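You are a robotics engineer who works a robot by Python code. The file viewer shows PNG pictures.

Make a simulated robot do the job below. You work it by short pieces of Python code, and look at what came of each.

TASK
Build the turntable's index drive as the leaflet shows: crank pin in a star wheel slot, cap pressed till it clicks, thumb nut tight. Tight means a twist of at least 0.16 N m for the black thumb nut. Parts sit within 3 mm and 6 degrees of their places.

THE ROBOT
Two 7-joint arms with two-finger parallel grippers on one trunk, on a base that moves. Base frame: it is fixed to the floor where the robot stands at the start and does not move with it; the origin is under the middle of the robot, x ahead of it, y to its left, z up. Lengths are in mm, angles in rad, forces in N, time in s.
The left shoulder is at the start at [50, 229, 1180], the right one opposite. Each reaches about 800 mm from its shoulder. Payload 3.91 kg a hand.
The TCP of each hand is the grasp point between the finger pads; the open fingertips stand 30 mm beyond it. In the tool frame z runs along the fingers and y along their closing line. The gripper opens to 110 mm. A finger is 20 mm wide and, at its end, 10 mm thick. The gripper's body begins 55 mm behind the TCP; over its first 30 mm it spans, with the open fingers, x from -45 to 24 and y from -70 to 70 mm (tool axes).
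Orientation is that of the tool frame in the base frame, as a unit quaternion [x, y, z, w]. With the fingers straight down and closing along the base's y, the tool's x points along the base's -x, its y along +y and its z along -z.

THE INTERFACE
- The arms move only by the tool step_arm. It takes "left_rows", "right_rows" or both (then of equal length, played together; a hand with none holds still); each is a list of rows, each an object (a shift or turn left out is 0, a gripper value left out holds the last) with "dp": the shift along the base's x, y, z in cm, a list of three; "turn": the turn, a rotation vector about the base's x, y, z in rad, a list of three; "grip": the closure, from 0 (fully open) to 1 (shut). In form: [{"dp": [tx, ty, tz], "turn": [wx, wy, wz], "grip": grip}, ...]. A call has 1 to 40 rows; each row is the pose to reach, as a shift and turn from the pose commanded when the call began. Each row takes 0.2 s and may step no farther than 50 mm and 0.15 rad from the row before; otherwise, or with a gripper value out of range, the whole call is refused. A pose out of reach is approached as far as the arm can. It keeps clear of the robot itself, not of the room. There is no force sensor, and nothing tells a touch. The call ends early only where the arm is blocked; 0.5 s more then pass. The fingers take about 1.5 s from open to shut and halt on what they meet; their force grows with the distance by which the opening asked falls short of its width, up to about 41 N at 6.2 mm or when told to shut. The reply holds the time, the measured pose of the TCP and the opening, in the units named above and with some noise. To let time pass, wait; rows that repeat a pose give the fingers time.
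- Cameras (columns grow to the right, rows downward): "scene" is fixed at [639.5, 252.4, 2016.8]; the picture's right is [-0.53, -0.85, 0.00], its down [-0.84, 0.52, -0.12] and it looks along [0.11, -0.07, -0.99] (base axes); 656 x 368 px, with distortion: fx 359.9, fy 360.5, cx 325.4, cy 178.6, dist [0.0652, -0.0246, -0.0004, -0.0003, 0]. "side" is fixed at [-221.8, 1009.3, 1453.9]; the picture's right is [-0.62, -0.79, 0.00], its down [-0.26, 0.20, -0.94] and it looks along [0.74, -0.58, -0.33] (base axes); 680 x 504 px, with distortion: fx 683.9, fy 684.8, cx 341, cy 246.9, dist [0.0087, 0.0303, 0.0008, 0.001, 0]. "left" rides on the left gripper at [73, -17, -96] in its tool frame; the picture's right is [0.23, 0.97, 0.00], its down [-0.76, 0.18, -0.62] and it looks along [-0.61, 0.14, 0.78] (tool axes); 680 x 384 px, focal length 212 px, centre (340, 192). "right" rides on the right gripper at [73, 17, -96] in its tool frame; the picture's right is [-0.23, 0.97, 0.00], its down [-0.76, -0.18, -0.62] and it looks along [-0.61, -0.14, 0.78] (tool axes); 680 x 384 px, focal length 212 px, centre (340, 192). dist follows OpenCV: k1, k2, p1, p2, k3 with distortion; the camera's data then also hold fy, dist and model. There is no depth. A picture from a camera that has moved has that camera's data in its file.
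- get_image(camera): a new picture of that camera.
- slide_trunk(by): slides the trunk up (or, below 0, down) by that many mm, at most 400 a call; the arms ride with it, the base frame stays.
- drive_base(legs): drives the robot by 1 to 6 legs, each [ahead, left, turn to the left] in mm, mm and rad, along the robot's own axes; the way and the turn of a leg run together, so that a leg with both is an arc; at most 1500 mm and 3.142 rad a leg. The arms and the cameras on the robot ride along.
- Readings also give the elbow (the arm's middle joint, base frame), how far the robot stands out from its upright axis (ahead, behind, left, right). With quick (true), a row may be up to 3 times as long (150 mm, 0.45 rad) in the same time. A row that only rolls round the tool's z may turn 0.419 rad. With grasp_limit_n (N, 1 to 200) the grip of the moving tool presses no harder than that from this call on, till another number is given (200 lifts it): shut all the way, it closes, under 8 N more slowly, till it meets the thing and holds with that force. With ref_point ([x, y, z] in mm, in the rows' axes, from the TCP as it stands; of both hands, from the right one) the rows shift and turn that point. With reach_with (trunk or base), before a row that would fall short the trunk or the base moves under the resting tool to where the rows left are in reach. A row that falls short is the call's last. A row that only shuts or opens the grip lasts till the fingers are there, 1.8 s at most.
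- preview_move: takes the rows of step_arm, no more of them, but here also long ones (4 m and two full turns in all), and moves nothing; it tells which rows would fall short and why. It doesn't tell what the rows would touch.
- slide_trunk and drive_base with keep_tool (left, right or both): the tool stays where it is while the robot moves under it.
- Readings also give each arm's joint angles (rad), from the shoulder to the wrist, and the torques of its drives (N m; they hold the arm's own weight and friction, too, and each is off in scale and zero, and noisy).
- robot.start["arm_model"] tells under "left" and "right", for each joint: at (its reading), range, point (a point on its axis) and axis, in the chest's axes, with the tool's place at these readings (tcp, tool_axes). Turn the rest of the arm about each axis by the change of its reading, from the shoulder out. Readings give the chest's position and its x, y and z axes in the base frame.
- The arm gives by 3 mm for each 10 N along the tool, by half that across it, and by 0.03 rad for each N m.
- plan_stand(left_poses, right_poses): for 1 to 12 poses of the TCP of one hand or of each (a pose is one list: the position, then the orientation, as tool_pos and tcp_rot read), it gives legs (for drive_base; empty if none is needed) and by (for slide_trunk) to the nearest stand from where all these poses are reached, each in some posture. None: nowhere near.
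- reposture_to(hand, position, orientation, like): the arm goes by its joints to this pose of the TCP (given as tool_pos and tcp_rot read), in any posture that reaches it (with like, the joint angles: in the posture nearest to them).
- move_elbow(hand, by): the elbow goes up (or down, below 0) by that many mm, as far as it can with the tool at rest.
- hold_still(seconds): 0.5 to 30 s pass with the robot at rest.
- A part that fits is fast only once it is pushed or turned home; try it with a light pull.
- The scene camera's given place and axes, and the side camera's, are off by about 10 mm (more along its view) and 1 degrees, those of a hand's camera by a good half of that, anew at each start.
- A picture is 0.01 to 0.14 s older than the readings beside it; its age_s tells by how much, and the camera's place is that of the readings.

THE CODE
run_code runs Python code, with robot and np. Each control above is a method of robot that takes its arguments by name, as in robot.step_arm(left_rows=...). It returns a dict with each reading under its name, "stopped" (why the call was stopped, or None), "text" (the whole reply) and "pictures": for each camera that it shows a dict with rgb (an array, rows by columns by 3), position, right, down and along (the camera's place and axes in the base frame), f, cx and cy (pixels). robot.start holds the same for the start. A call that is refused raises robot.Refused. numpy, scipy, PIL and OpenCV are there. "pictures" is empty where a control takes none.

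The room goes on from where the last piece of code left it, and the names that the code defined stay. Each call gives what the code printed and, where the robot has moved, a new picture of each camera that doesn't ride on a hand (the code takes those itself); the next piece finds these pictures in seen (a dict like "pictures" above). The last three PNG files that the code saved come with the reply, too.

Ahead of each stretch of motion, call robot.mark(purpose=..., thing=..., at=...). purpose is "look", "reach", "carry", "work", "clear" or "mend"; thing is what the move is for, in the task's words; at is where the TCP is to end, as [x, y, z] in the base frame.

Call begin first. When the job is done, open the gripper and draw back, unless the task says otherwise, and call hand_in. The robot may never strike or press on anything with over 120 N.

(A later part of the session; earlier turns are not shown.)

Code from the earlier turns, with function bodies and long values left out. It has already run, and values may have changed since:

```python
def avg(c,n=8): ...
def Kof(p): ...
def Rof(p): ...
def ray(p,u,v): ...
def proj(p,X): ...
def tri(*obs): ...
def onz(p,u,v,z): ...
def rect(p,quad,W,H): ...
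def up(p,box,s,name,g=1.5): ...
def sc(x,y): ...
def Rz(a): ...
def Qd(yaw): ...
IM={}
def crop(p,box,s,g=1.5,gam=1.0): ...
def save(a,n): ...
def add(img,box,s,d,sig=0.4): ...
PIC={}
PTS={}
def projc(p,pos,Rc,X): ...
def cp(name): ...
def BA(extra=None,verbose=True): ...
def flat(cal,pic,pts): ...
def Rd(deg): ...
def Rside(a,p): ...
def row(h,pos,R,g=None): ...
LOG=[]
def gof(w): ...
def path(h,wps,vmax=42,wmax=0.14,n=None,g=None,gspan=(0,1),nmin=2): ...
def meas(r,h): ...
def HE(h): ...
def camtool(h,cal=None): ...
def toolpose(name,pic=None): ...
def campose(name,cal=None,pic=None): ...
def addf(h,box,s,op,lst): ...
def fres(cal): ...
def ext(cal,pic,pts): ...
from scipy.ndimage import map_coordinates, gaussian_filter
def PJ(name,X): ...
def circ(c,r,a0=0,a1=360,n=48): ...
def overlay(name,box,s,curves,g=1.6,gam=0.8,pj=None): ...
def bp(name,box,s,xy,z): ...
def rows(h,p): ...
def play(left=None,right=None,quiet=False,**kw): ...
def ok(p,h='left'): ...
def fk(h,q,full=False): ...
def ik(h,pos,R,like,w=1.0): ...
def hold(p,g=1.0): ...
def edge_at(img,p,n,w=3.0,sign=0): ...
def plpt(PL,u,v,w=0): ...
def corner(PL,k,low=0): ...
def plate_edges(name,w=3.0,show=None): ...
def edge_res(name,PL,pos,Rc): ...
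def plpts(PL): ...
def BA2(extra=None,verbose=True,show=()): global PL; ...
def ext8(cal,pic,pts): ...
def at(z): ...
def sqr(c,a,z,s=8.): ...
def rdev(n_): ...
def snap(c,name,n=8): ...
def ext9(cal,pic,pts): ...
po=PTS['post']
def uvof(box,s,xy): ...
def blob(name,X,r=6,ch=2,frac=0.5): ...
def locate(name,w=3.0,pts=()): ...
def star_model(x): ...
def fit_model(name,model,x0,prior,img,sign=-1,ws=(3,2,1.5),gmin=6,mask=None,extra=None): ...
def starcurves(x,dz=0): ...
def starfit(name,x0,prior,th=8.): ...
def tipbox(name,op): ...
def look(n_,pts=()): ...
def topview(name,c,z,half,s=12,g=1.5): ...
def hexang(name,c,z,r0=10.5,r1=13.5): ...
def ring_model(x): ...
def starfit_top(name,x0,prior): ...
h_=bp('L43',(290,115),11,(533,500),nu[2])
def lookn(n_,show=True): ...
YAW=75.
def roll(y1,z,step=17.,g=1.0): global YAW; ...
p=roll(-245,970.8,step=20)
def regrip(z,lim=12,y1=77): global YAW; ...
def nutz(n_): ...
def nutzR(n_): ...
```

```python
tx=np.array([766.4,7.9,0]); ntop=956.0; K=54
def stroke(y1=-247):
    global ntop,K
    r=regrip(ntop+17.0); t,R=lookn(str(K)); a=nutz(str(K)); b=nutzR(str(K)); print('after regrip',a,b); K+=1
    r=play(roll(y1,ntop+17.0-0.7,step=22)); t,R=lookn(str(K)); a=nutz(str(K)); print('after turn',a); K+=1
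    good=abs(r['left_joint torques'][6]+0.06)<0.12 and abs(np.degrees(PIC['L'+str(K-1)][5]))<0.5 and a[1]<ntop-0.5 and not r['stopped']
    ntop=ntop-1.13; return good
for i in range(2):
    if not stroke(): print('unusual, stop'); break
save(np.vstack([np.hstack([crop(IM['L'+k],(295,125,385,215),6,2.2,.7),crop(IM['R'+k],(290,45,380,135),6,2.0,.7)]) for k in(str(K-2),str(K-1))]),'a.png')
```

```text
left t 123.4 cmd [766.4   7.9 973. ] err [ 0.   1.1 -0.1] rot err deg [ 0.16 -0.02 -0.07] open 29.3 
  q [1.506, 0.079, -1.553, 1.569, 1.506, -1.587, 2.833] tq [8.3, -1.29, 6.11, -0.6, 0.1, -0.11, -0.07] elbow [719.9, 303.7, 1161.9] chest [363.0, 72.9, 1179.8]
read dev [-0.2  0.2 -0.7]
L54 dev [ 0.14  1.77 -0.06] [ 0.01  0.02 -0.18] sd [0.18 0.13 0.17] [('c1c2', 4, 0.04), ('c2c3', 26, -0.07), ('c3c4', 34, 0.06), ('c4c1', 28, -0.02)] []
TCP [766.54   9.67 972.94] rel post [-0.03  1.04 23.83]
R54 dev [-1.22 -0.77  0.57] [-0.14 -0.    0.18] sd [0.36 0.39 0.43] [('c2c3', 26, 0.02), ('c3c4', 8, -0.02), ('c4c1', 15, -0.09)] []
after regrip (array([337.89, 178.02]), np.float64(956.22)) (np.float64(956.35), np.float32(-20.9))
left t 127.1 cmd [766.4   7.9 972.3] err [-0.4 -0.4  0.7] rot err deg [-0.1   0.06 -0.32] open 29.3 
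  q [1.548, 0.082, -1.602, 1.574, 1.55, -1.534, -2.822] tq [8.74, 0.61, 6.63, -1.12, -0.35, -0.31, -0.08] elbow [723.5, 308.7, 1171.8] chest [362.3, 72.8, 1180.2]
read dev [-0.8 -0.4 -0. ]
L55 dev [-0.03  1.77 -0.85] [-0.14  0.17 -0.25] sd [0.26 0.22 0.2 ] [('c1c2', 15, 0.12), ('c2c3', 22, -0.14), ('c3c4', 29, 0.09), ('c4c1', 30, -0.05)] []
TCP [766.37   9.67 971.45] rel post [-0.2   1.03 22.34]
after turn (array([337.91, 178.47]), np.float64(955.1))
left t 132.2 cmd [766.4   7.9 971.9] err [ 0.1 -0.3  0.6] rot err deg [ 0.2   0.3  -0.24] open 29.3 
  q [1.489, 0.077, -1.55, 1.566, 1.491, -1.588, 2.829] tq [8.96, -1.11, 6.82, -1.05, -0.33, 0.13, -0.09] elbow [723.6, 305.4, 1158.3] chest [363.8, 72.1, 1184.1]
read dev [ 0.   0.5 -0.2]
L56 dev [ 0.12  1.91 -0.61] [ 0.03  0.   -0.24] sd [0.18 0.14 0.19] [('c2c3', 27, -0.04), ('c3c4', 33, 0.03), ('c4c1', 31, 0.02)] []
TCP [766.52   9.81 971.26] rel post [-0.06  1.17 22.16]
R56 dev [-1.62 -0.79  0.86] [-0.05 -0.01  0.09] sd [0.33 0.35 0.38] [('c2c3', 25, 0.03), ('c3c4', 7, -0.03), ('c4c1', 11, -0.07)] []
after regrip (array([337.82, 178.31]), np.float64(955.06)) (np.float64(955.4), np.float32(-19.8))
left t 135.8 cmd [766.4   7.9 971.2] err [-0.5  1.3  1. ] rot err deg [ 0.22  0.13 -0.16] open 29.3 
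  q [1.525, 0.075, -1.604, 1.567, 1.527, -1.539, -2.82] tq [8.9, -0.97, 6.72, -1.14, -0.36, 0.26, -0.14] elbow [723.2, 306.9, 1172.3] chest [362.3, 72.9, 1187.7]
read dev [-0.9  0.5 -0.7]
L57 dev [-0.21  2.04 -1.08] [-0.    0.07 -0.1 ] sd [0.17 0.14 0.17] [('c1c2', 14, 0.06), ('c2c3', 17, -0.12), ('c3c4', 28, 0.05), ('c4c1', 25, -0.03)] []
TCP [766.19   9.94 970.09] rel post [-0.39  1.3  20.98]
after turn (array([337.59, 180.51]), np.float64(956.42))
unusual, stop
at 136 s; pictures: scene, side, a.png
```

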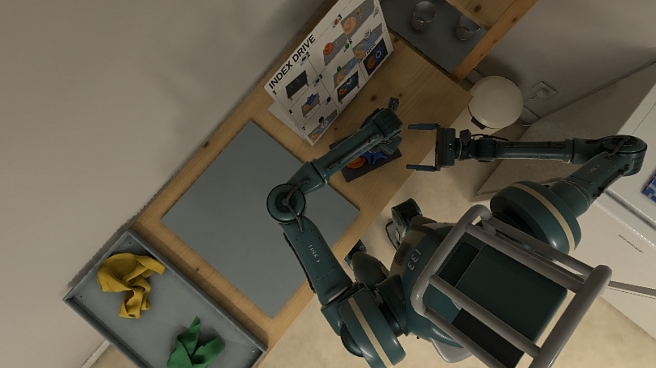

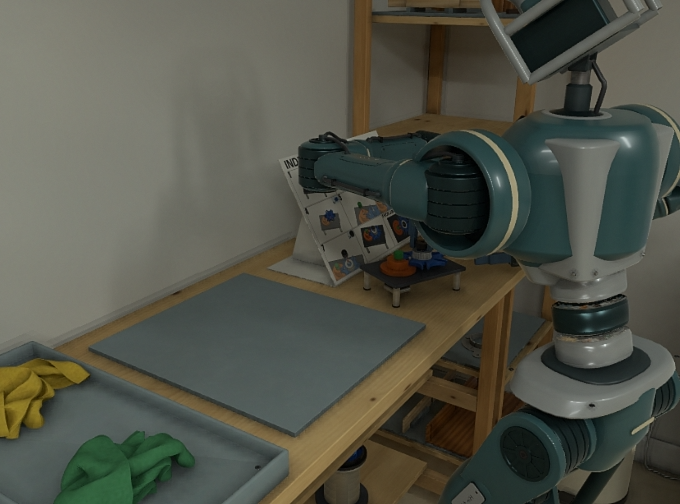

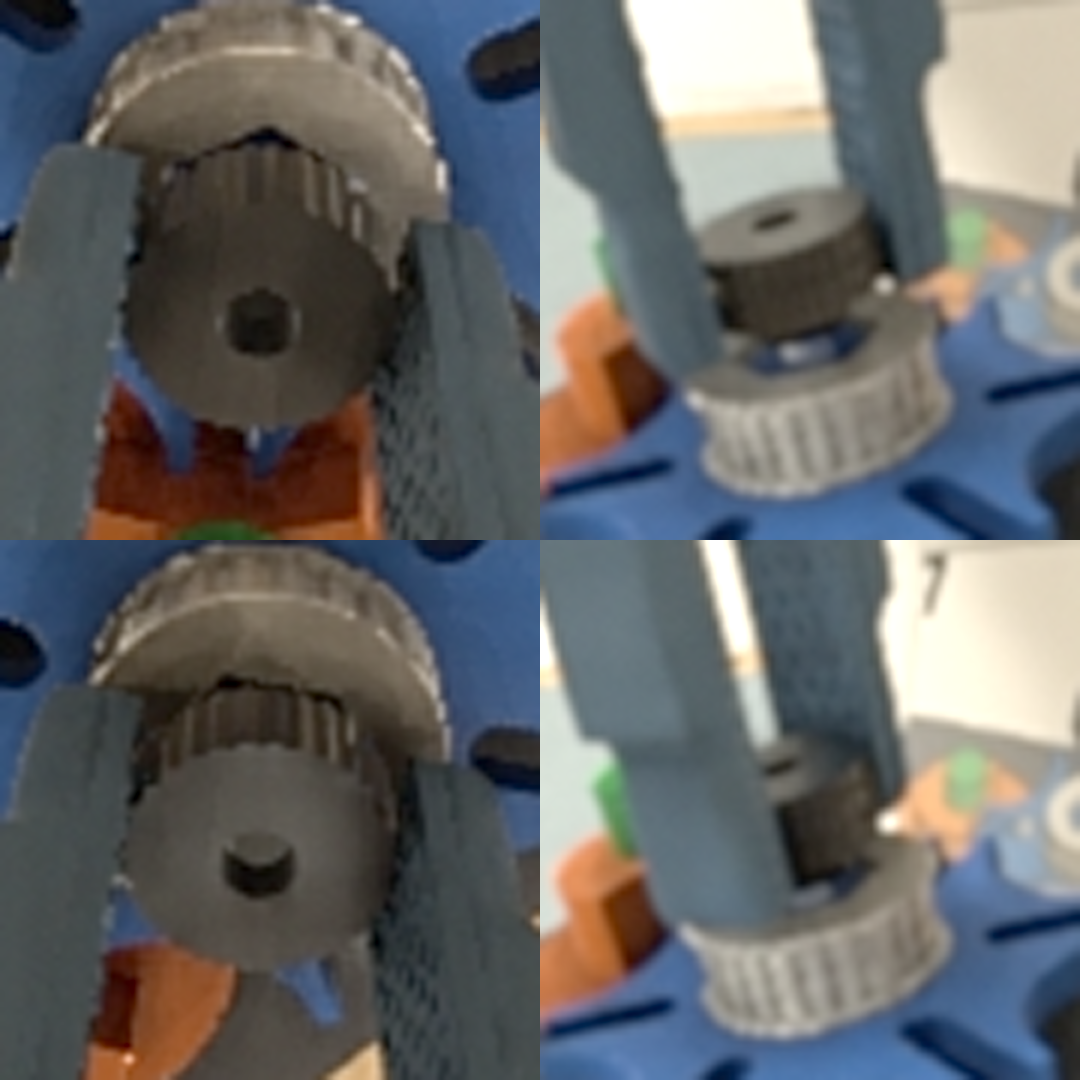

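```python
tx=np.array([766.4,7.2,0]); ntop=953.9
def turn(y1,z):
    global K
    r=play(roll(y1,z,step=22)); t,R=lookn(str(K)); K+=1
    return abs(r['left_joint torques'][6]+0.06)<0.13 and abs(np.degrees(PIC['L'+str(K-1)][5]))<0.5 and not r['stopped']
r=regrip(ntop+17.0); t,R=lookn(str(K)); print(nutzR(str(K))); K+=1
if turn(-95,ntop+16.5): turn(-247,ntop+15.9)
save(np.vstack([np.hstack([crop(IM['L'+k],(295,125,385,215),6,2.2,.7),crop(IM['R'+k],(290,45,380,135),6,2.0,.7)]) for k in(str(K-2),str(K-1))]),'a.png')
```

```text
left t 141.0 cmd [766.4   7.2 970.9] err [0.2 1.  0.5] rot err deg [0.25 0.05 0.18] open 29.0 
  q [1.489, 0.075, -1.557, 1.562, 1.492, -1.583, 2.834] tq [9.16, -1.11, 6.62, -0.73, -0.41, 0.26, -0.04] elbow [723.4, 304.7, 1160.8] chest [362.8, 74.1, 1185.6]
read dev [ 0.4  0.7 -0.2]
L58 dev [-0.07  1.79 -0.07] [0.02 0.   0.03] sd [0.18 0.14 0.2 ] [('c2c3', 27, -0.05), ('c3c4', 33, 0.01), ('c4c1', 32, 0.01)] []
TCP [766.33   8.99 970.83] rel post [-0.25  0.35 21.72]
R58 dev [-1.58 -0.7   0.8 ] [-0.05 -0.    0.08] sd [0.31 0.34 0.37] [('c2c3', 25, -0.02), ('c3c4', 6, -0.02), ('c4c1', 12, -0.06)] []
(np.float64(954.15), np.float32(-19.7))
left t 143.3 cmd [766.4   7.2 970.4] err [0.1 0.7 0.5] rot err deg [-0.23  0.25  0.38] open 29.2 
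  q [1.548, 0.079, -1.602, 1.569, 1.553, -1.534, -0.161] tq [9.39, -0.55, 6.31, -1.09, -0.47, -0.33, -0.08] elbow [722.6, 305.5, 1170.4] chest [362.6, 72.5, 1179.3]
read dev [-0.3  0.4  0.1]
L59 dev [ 0.04  0.91 -0.2 ] [-0.04  0.02  0.38] sd [0.18 0.38 0.2 ] [('c2c3', 28, -0.02), ('c3c4', 15, 0.02), ('c4c1', 23, -0.02)] []
TCP [766.44   8.11 970.2 ] rel post [-0.14 -0.52 21.09]
left t 145.4 cmd [766.4   7.2 969.8] err [ 2.3 -0.5 -0.2] rot err deg [-0.35  0.09  0.  ] open 29.3 
  q [1.543, 0.079, -1.611, 1.569, 1.545, -1.522, -2.817] tq [8.48, 0.49, 6.36, -0.8, -0.35, -0.38, -0.16] elbow [723.6, 308.1, 1172.0] chest [362.9, 71.6, 1182.2]
read dev [ 1.   0.3 -0.7]
L60 dev [ 0.57  0.98 -1.03] [-0.17  0.3   0.21] sd [0.3  0.24 0.23] [('c1c2', 15, 0.11), ('c2c3', 20, -0.14), ('c3c4', 31, 0.05), ('c4c1', 29, -0.01)] []
TCP [766.97   8.18 968.77] rel post [ 0.4  -0.46 19.67]
at 145 s; pictures: scene, side, a.png
```

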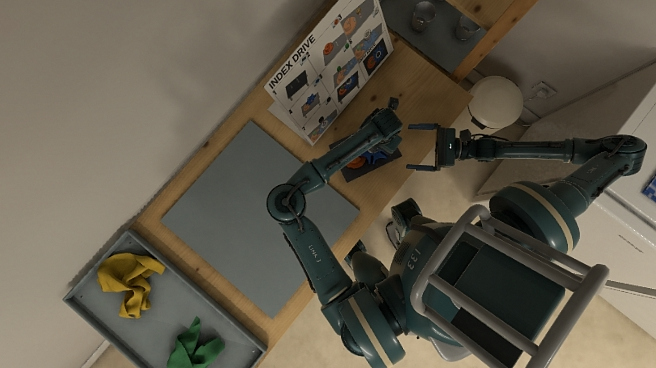

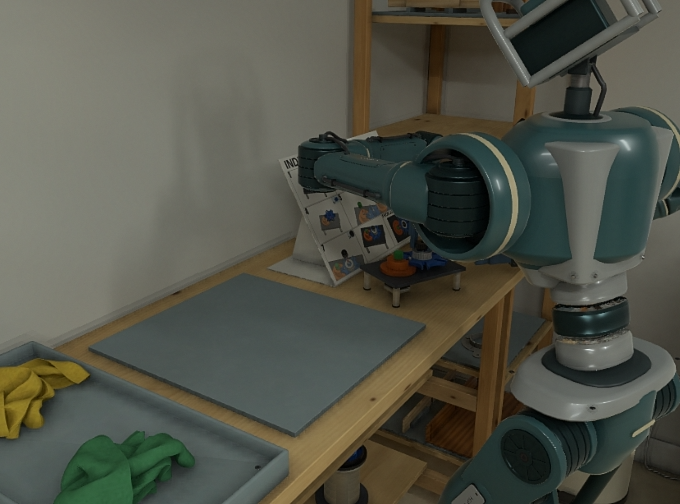

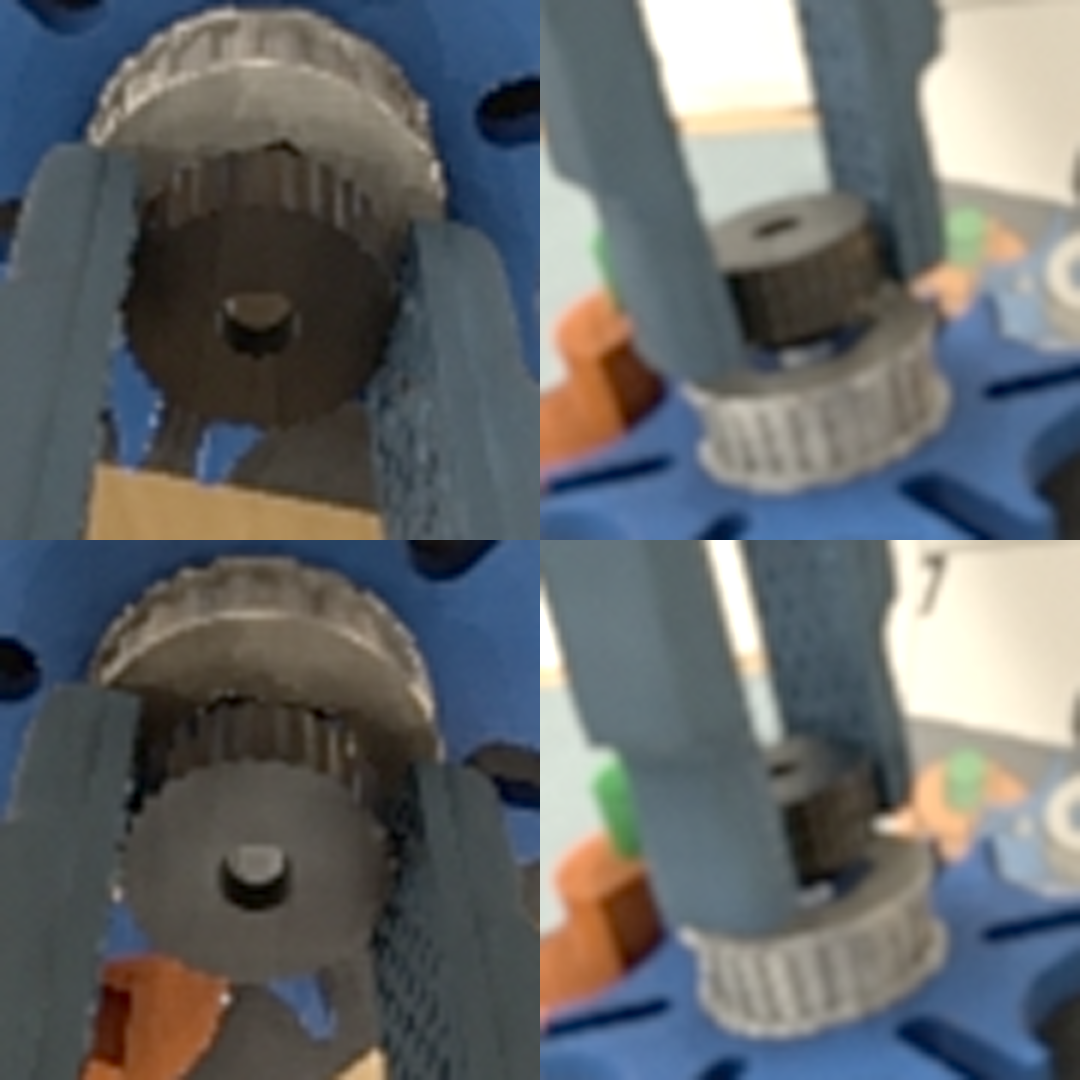

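```python
ntop=952.9
r=regrip(ntop+17.3); t,R=lookn(str(K)); print(nutzR(str(K))); K+=1
turn(-40,ntop+16.9)
save(np.vstack([np.hstack([crop(IM['L'+k],(305,140,375,210),8,2.4,.7),crop(IM['R'+k],(300,60,370,130),8,2.2,.7)]) for k in(str(K-2),str(K-1))]),'a.png')
print([ (l[0]['time'],l[0]['left_joint torques'][6]) for l in LOG[-30:]])
```

```text
left t 150.5 cmd [766.4   7.2 970.2] err [-0.5  1.5  1. ] rot err deg [ 0.16 -0.02 -0.07] open 28.6 
  q [1.485, 0.075, -1.555, 1.567, 1.485, -1.583, 2.836] tq [8.69, -0.56, 6.45, -0.53, -0.11, 0.08, -0.04] elbow [725.9, 302.3, 1158.8] chest [363.4, 72.4, 1186.2]
read dev [-0.7  0.8  0. ]
L61 dev [ 0.04  1.66 -0.2 ] [0.02 0.   0.13] sd [0.18 0.14 0.2 ] [('c2c3', 27, -0.05), ('c3c4', 31, 0.05), ('c4c1', 27, 0.02)] []
TCP [766.44   8.86 970.  ] rel post [-0.14  0.22 20.9 ]
R61 dev [-1.18 -1.01  0.72] [-0.06 -0.01  0.16] sd [0.36 0.36 0.39] [('c2c3', 25, 0.01), ('c3c4', 6, -0.01), ('c4c1', 13, -0.09)] []
(np.float64(953.6), np.float32(-20.1))
left t 152.4 cmd [766.4   7.2 969.8] err [-0.2  1.1  1.1] rot err deg [-0.08 -0.22  0.12] open 29.4 
  q [1.513, 0.077, -1.587, 1.569, 1.51, -1.548, 0.798] tq [8.77, -0.8, 6.26, -0.58, 0.15, -0.06, -0.1] elbow [723.3, 305.9, 1168.0] chest [363.4, 72.3, 1186.3]
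read dev [-0.8  0.2  0.4]
L62 dev [ 0.68  1.07 -0.31] [ 0.01 -0.19  0.25] sd [0.2  0.2  0.12] [('c1c2', 32, 0.05), ('c2c3', 28, -0.06), ('c3c4', 23, 0.09), ('c4c1', 18, -0.13)] []
TCP [767.08   8.27 969.49] rel post [ 0.51 -0.36 20.38]
[(76.3, -0.01), (77.4, -0.05), (78.1, -0.06), (81.8, -0.08), (83.8, -0.04), (85.0, -0.09), (88.7, -0.04), (90.0, -0.06), (91.1, -0.01), (91.7, -0.07), (94.9, -0.11), (96.9, -0.03), (98.0, -0.04), (101.3, -0.1), (103.1, -0.06), (104.0, -0.08), (106.2, -0.09), (108.9, -0.09), (113.6, -0.07), (115.8, -0.1), (118.3, -0.02), (123.4, -0.07), (127.1, -0.08), (132.2, -0.09), (135.8, -0.14), (141.0, -0.04), (143.3, -0.08), (145.4, -0.16), (150.5, -0.04), (152.4, -0.1)]
at 152 s; pictures: scene, side, a.png
```

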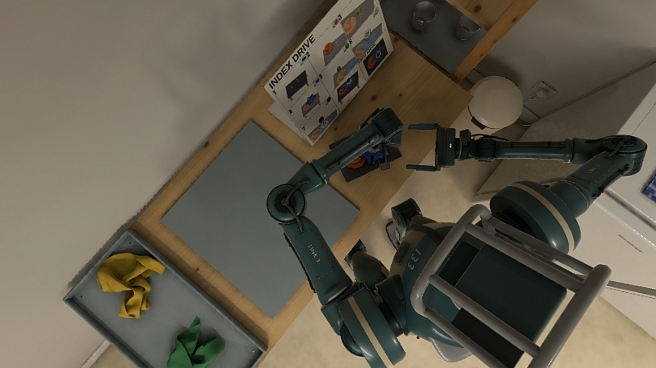

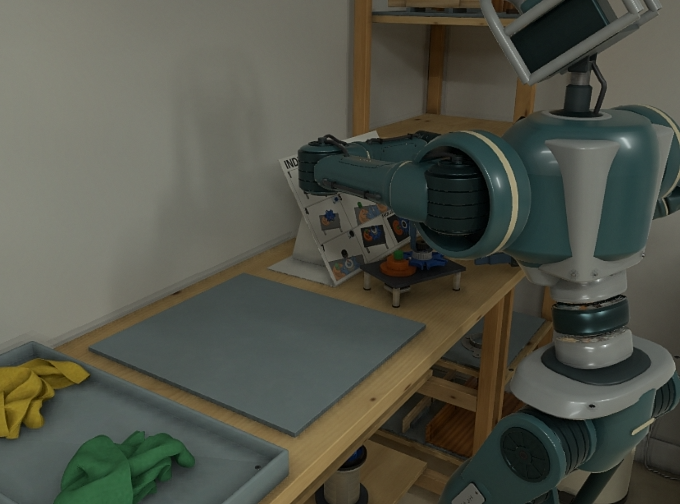

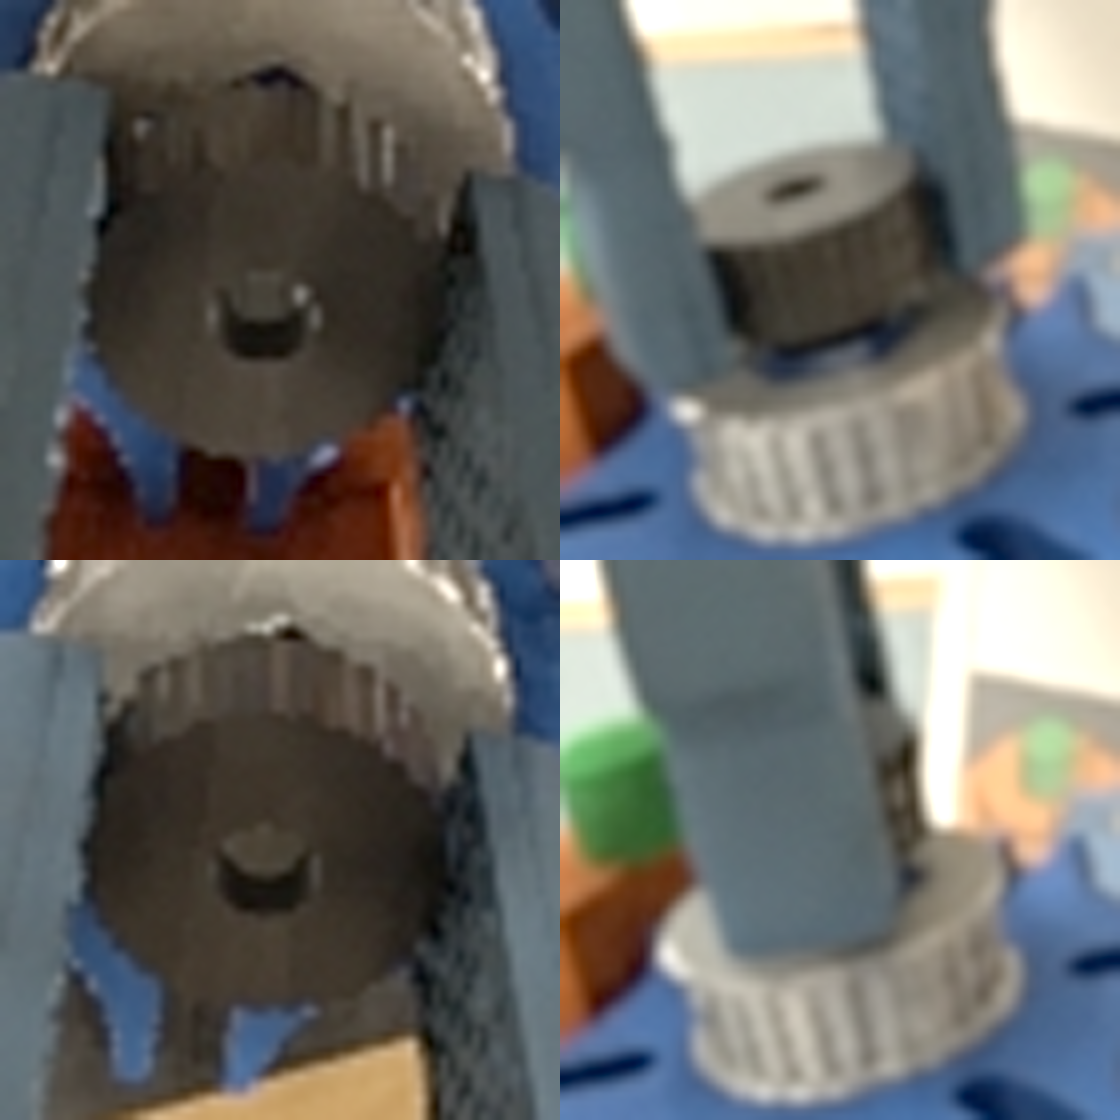

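```python
turn(-100,ntop+16.7); print(nutzR(str(K-1)))
def zfrom(nm,box,s,xy,r=4.):
    pos=campose(nm)[0]; u=pos[:2]-po[:2]; u/=np.linalg.norm(u); zs=np.arange(925,962,.05)
    uv=PJ(nm,np.stack([np.full_like(zs,po[0]+r*u[0]),np.full_like(zs,po[1]+r*u[1]),zs],1)); e=np.linalg.norm(uv-np.array(uvof(box,s,xy)),axis=1); return zs[e.argmin()].round(1),e.min().round(1)
PIC['L19']=np.array([.3,1.3,.4,0,0,0]); locate('L19',4,[(PTS['shaft'],np.array(uvof((310,0),7,(489,524))))])
print('shoulder from L19',zfrom('L19',(300,130),8,(312,483)))
PIC['R13']=PIC['R8'].copy(); locate('R13'); print('shoulder from R13',zfrom('R13',(250,50),9,(745,488)))
k=str(K-1)
def nutcurves(z): return [circ([po[0],po[1],z],14.5),circ([po[0],po[1],z-12],14.5),circ([po[0],po[1],z-16.7],7.5)]
save(np.vstack([np.hstack([crop(IM['R'+j],(308,68,360,118),12,2.4,.7),overlay('R'+j,(308,68,360,118),12,nutcurves(953.3)+[circ([po[0],po[1],934.4],4.5)],2.4,.7)]) for j in('61',k)]),'a.png')
```

```text
left t 153.6 cmd [766.4   7.2 969.6] err [ 0.6 -1.5  0.5] rot err deg [-0.06  0.25  0.02] open 29.4 
  q [1.52, 0.075, -1.592, 1.564, 1.525, -1.545, -0.257] tq [8.78, 0.23, 6.71, -1.57, -0.58, -0.17, -0.17] elbow [724.0, 305.2, 1167.5] chest [363.2, 72.3, 1184.5]
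read dev [ 0.5 -1.1 -0.1]
L63 dev [-0.11  0.34  0.04] [-0.03  0.02  0.18] sd [0.18 0.34 0.18] [('c2c3', 28, 0.0), ('c3c4', 12, 0.05), ('c4c1', 19, 0.03)] []
TCP [766.29   7.54 969.64] rel post [-0.29 -1.1  20.54]
R63 dev [-1.25 -1.14  0.97] [-0.02 -0.02  0.09] sd [0.31 0.34 0.37] [('c2c3', 24, -0.03), ('c3c4', 9, 0.01), ('c4c1', 11, -0.05)] []
(np.float64(953.75), np.float32(-19.2))
L19 dev [-0.24 -0.2   0.33] [ 0.09 -0.08  0.01] sd [0.09 0.07 0.1 ] [('c2c3', 25, -0.03), ('c3c4', 21, 0.09), ('c4c1', 27, -0.07)] [array([-0.06,  0.04])]
shoulder from L19 (np.float64(934.8), np.float64(0.4))
R13 dev [-1.44 -0.97  0.27] [ 0.01 -0.01 -0.03] sd [0.27 0.36 0.38] [('c2c3', 24, -0.03), ('c3c4', 4, 0.01), ('c4c1', 20, -0.01)] []
shoulder from R13 (np.float64(934.8), np.float64(1.4))
at 154 s; pictures: scene, side, a.png
```

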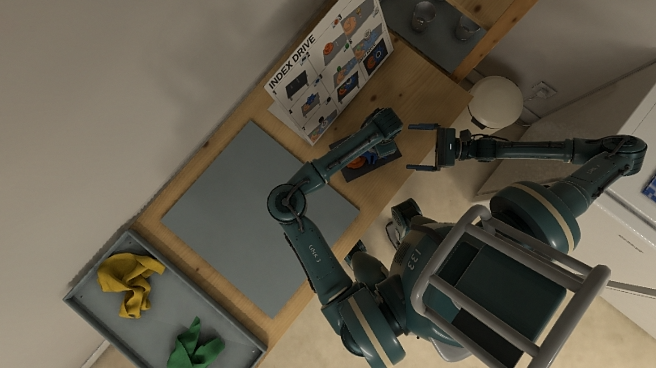

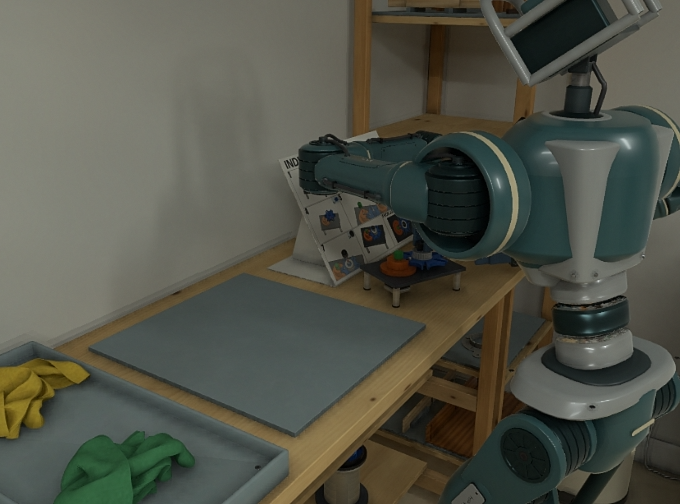

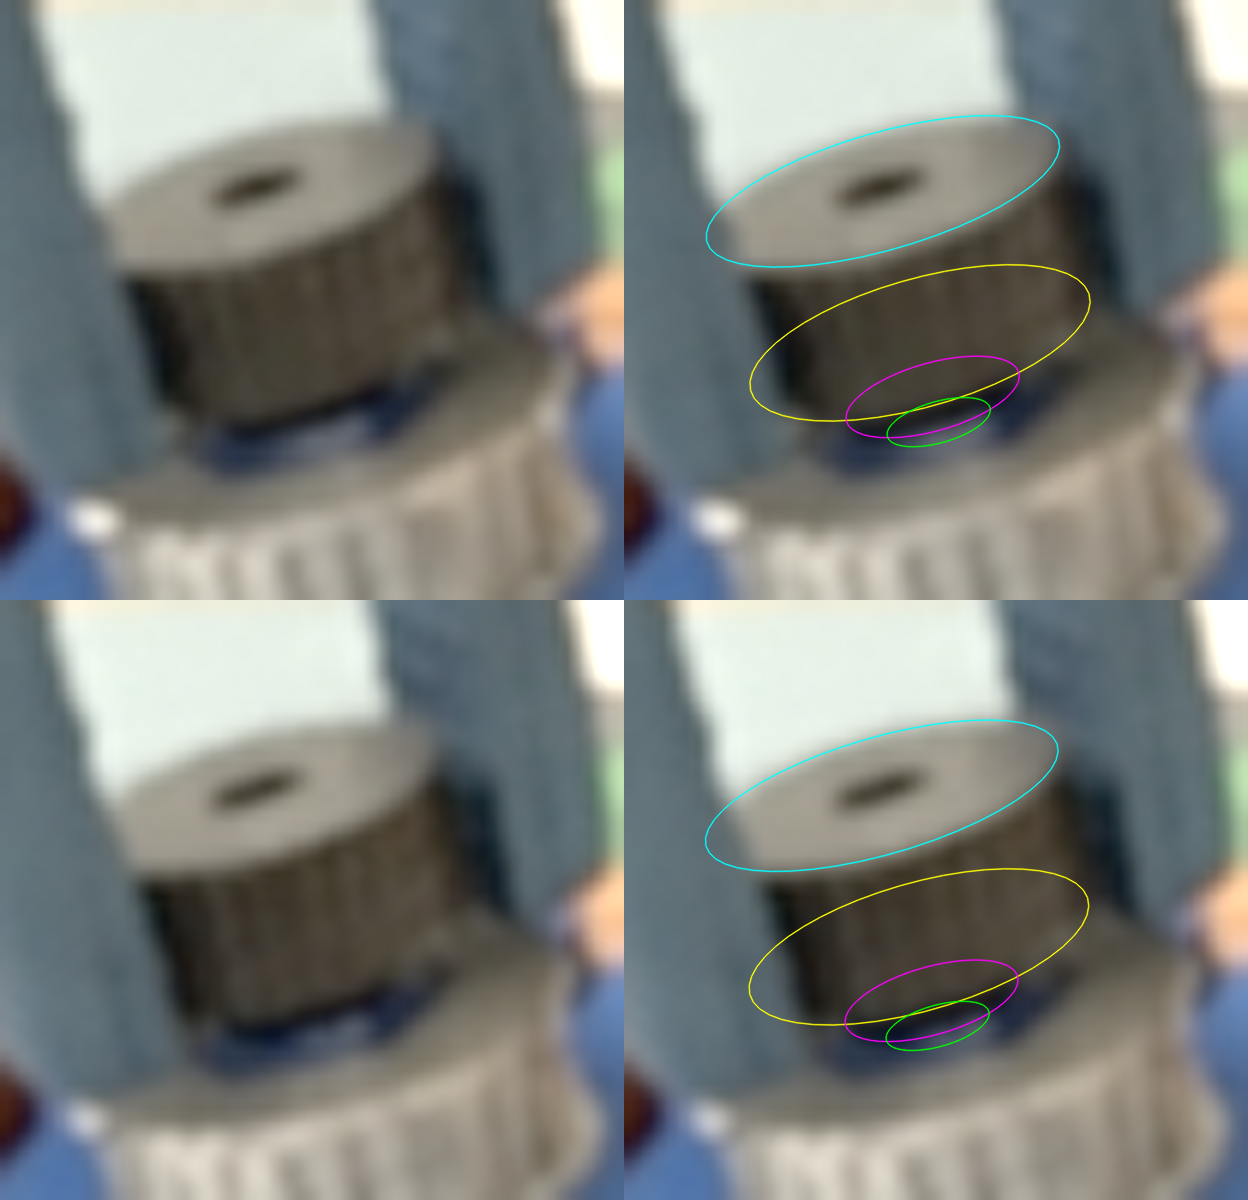

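```python
tx=np.array([766.5,7.8,0])
p=[(at(969.3),Rd(YAW),1.0)]*2+roll(-125,969.3,step=8)
r=play(p,grasp_limit_n=26); t,R=lookn(str(K)); print(nutzR(str(K))); K+=1
k=str(K-1)
save(np.hstack([crop(IM['L'+k],(305,140,375,210),9,2.4,.7),overlay('R'+k,(300,60,370,130),9,nutcurves(953.3)[:1],2.2,.7)]),'a.png')
```

```text
left t 155.4 cmd [766.5   7.8 969.3] err [0.3 0.6 0.6] rot err deg [-0.1  -0.05  0.18] open 29.0 
  q [1.524, 0.08, -1.6, 1.571, 1.524, -1.534, -0.684] tq [8.41, -1.1, 5.89, -0.67, -0.05, -0.15, -0.25] elbow [721.1, 305.2, 1172.1] chest [362.9, 73.0, 1185.4]
read dev [-0.2  0.9  0.4]
L64 dev [ 0.43  0.84 -0.24] [-0.01  0.    0.41] sd [0.17 0.35 0.18] [('c2c3', 28, -0.01), ('c3c4', 14, 0.01), ('c4c1', 21, -0.06)] []
TCP [766.93   8.64 969.06] rel post [ 0.35  0.01 19.95]
R64 dev [-1.02 -1.07  0.89] [ 0.   -0.02  0.11] sd [0.33 0.33 0.36] [('c2c3', 25, 0.04), ('c3c4', 11, 0.0), ('c4c1', 10, 0.01)] []
(np.float64(953.7), np.float32(-20.5))
at 155 s; pictures: scene, side, a.png
```

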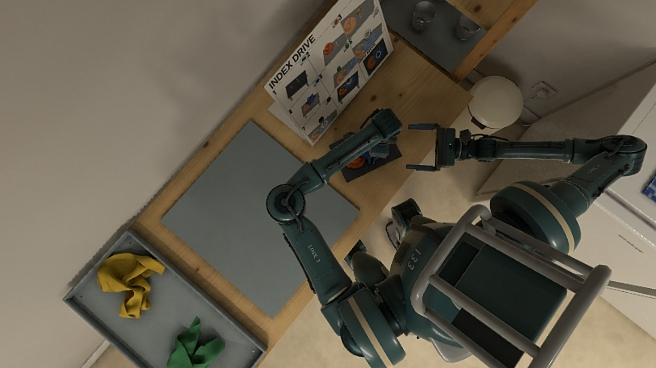

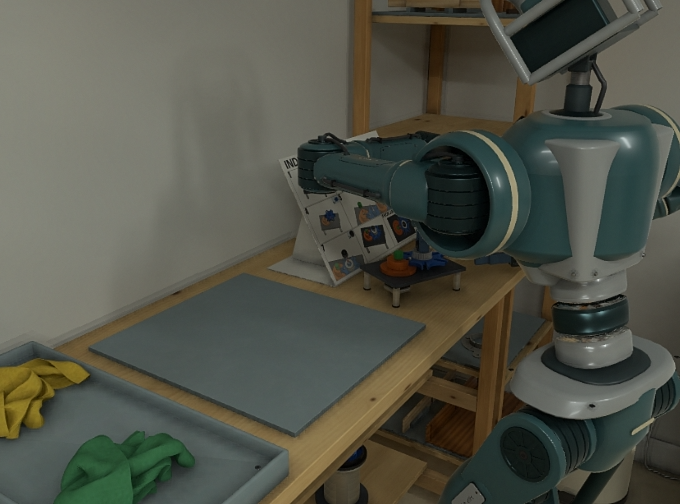

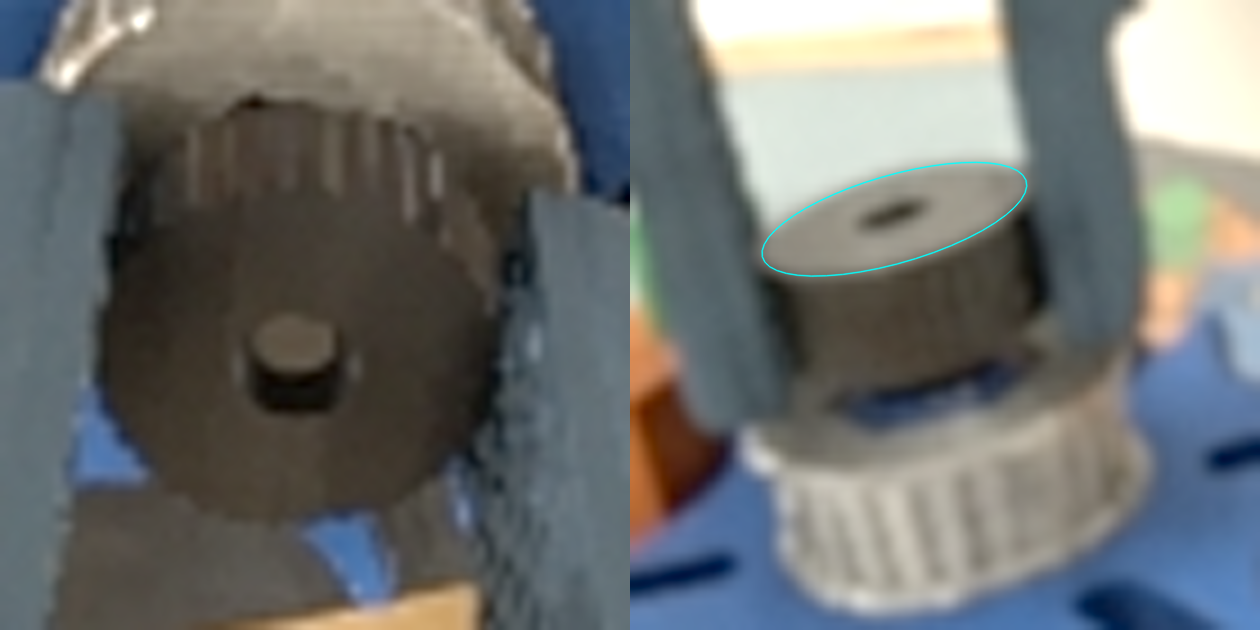

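```python
def knurl(nm,ztop=953.4,show=False):
    t,R=toolpose(nm); a0=np.arctan2(R[1,0],R[0,0]); a=np.radians(np.arange(-48,48.1,.5)); v=0
    c_=po if nm not in('L43',) else h_; zt=ztop if nm!='L43' else h_[2]
    for dz in (3,4.5,6,7.5,9):
        uv=PJ(nm,np.stack([c_[0]+14.4*np.cos(a0+a),c_[1]+14.4*np.sin(a0+a),np.full(len(a),zt-dz)],1))
        v=v+map_coordinates(IM[nm]['flt'].mean(2),[uv[:,1],uv[:,0]],order=3)
    v=v/5; v=v-gaussian_filter(v,16); return a,v,a0
a,v,_=knurl('L43'); w=np.hanning(len(a)); print([(n,round(abs((v*w*np.exp(-1j*n*a)).sum()),1)) for n in range(24,41,2)])
r=play(roll(-153,969.2,step=8)); t,R=lookn(str(K)); print(nutzR(str(K))); K+=1
import matplotlib; 
```

```text
[(24, np.float64(21.7)), (26, np.float64(74.4)), (28, np.float64(139.9)), (30, np.float64(180.5)), (32, np.float64(177.7)), (34, np.float64(137.8)), (36, np.float64(84.9)), (38, np.float64(42.6)), (40, np.float64(17.0))]
left t 156.8 cmd [766.5   7.8 969.2] err [0.3 0.4 0.2] rot err deg [-0.11 -0.03  0.66] open 29.0 
  q [1.518, 0.079, -1.597, 1.569, 1.52, -1.538, -1.166] tq [7.91, -1.34, 5.99, -0.15, -0.08, -0.03, -0.27] elbow [722.9, 307.0, 1169.4] chest [362.8, 72.9, 1185.5]
read dev [-0.4  0.5 -0.6]
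L65 dev [ 0.31  0.82 -0.62] [-0.01  0.01  0.95] sd [0.14 0.19 0.11] [('c1c2', 15, -0.01), ('c2c3', 26, -0.0), ('c3c4', 21, 0.01), ('c4c1', 20, 0.01)] []
TCP [766.81   8.62 968.58] rel post [ 0.23 -0.02 19.47]
R65 dev [-1.17 -0.91  0.86] [ 0.   -0.02  0.07] sd [0.3  0.33 0.36] [('c2c3', 24, -0.03), ('c3c4', 8, -0.04), ('c4c1', 10, -0.02)] []
(np.float64(953.8), np.float32(-18.6))
Traceback (most recent call last):
  File "code78", line 11, in <module>
    import matplotlib;
    ^^^^^^^^^^^^^^^^^
ModuleNotFoundError: No module named 'matplotlib'
at 157 s; pictures: scene, side
```

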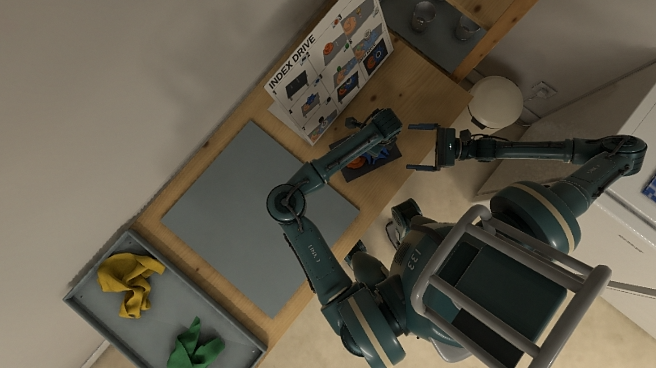

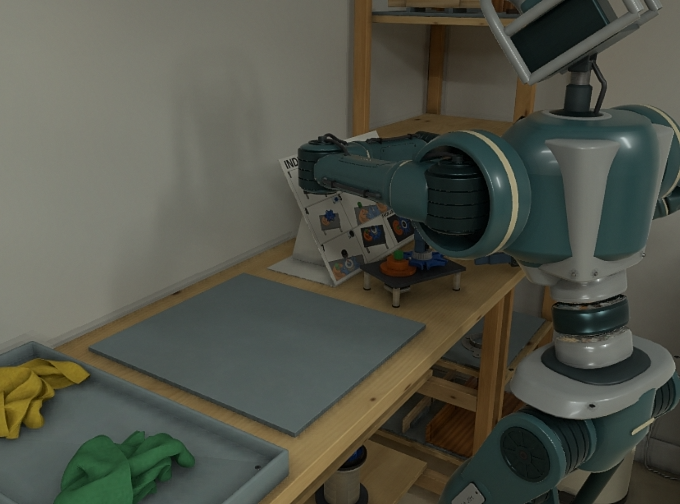

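```python
save(np.vstack([np.hstack([crop(IM['L'+k],(312,146,364,176),12,3.0,.8) for k in kk]) for kk in(('62','63'),('64','65'))]),'a.png')
for n in (30,32):
    for k in ('54','55','56','57','58','59','60','61','62','63','64','65'):
        zt={'54':956.1,'55':955,'56':955,'57':953.9,'58':953.9}.get(k,953.4)
        a,v,a0=knurl('L'+k,zt); F=(v*w*np.exp(-1j*n*a)).sum(); ph=-np.degrees(np.angle(F))/n
        print(n,k,'amp %.0f'%abs(F),'phase in hand %.1f'%(ph%(360/n)),'world %.1f'%((ph+np.degrees(a0))%(360/n)))
```

```text
30 54 amp 288 phase in hand 2.0 world 6.8
30 55 amp 157 phase in hand 4.1 world 8.8
30 56 amp 122 phase in hand 4.8 world 9.6
30 57 amp 167 phase in hand 7.5 world 0.4
30 58 amp 144 phase in hand 7.2 world 0.2
30 59 amp 147 phase in hand 2.9 world 4.3
30 60 amp 148 phase in hand 4.0 world 9.3
30 61 amp 129 phase in hand 5.5 world 10.6
30 62 amp 91 phase in hand 10.4 world 6.6
30 63 amp 141 phase in hand 2.8 world 11.0
30 64 amp 156 phase in hand 3.5 world 10.9
30 65 amp 120 phase in hand 10.3 world 2.3
32 54 amp 284 phase in hand 1.1 world 10.5
32 55 amp 157 phase in hand 3.2 world 3.5
32 56 amp 83 phase in hand 2.9 world 0.9
32 57 amp 173 phase in hand 6.3 world 6.7
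32 58 amp 132 phase in hand 5.9 world 4.2
32 59 amp 138 phase in hand 2.0 world 8.6
32 60 amp 133 phase in hand 3.0 world 3.7
32 61 amp 134 phase in hand 4.2 world 2.6
32 62 amp 88 phase in hand 8.9 world 2.9
32 63 amp 134 phase in hand 2.0 world 3.5
32 64 amp 152 phase in hand 2.7 world 1.9
32 65 amp 78 phase in hand 8.1 world 2.2
at 157 s; pictures: a.png
```

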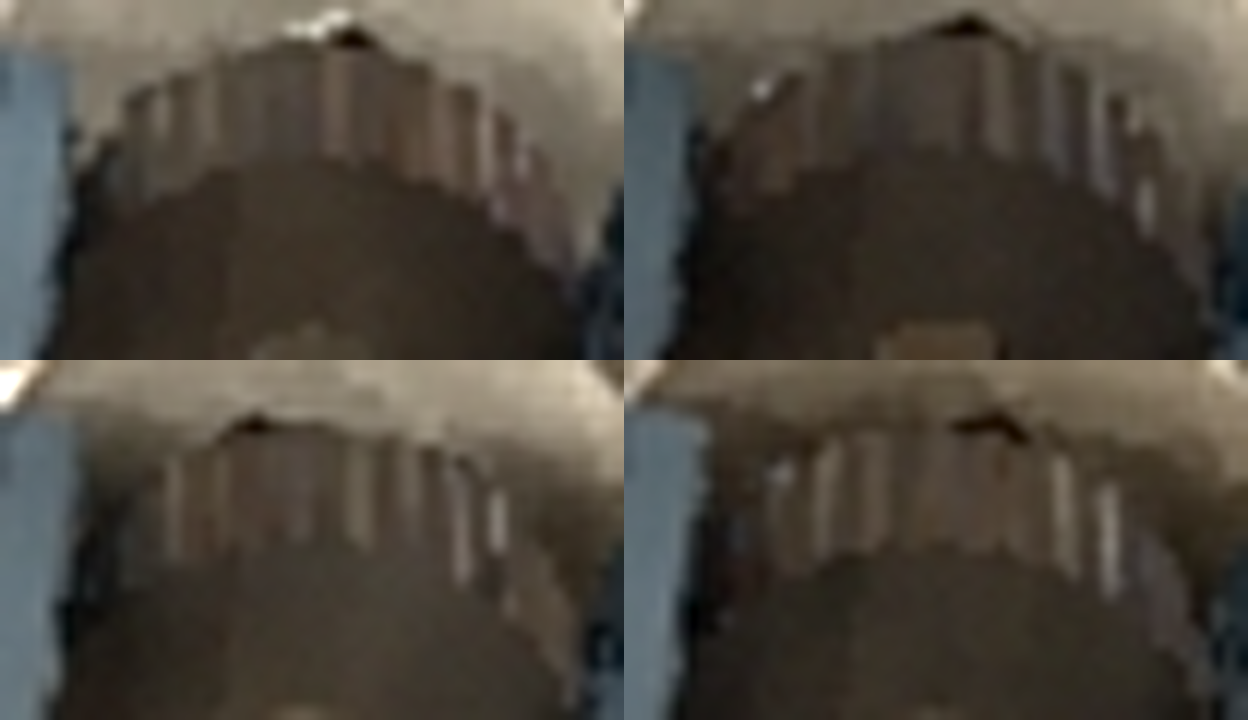

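```python
p=[(at(968.0),Rd(YAW),1.0)]*2+roll(-170,968.0,step=6)
r=play(p,grasp_limit_n=36); t,R=lookn(str(K)); k=str(K); K+=1
a,v,a0=knurl('L'+k); F=(v*w*np.exp(-32j*a)).sum(); print('world phase',(-np.degrees(np.angle(F))/32+np.degrees(a0))%11.25)
save(crop(IM['L'+k],(0,0,680,384),2,1.5,.8),'a.png')
save(crop(IM['L63'],(420,100,680,384),4,1.5,.8),'b.png')
```

```text
left t 158.3 cmd [766.5   7.8 968. ] err [1.4 0.8 0.9] rot err deg [-0.23 -0.02  1.02] open 28.3 
  q [1.531, 0.079, -1.611, 1.567, 1.531, -1.525, -1.461] tq [8.01, -1.79, 5.22, -0.35, -0.04, -0.06, -0.42] elbow [724.0, 305.9, 1172.8] chest [362.9, 72.9, 1185.0]
read dev [0.7 0.7 0.2]
L66 dev [1.57 0.72 0.1 ] [-0.01  0.04  1.26] sd [0.15 0.2  0.11] [('c1c2', 21, 0.01), ('c2c3', 24, -0.11), ('c3c4', 19, 0.06), ('c4c1', 23, -0.07)] []
TCP [768.07   8.52 968.1 ] rel post [ 1.5  -0.11 18.99]
world phase 1.3111165064060675
at 158 s; pictures: scene, side, a.png, b.png
```

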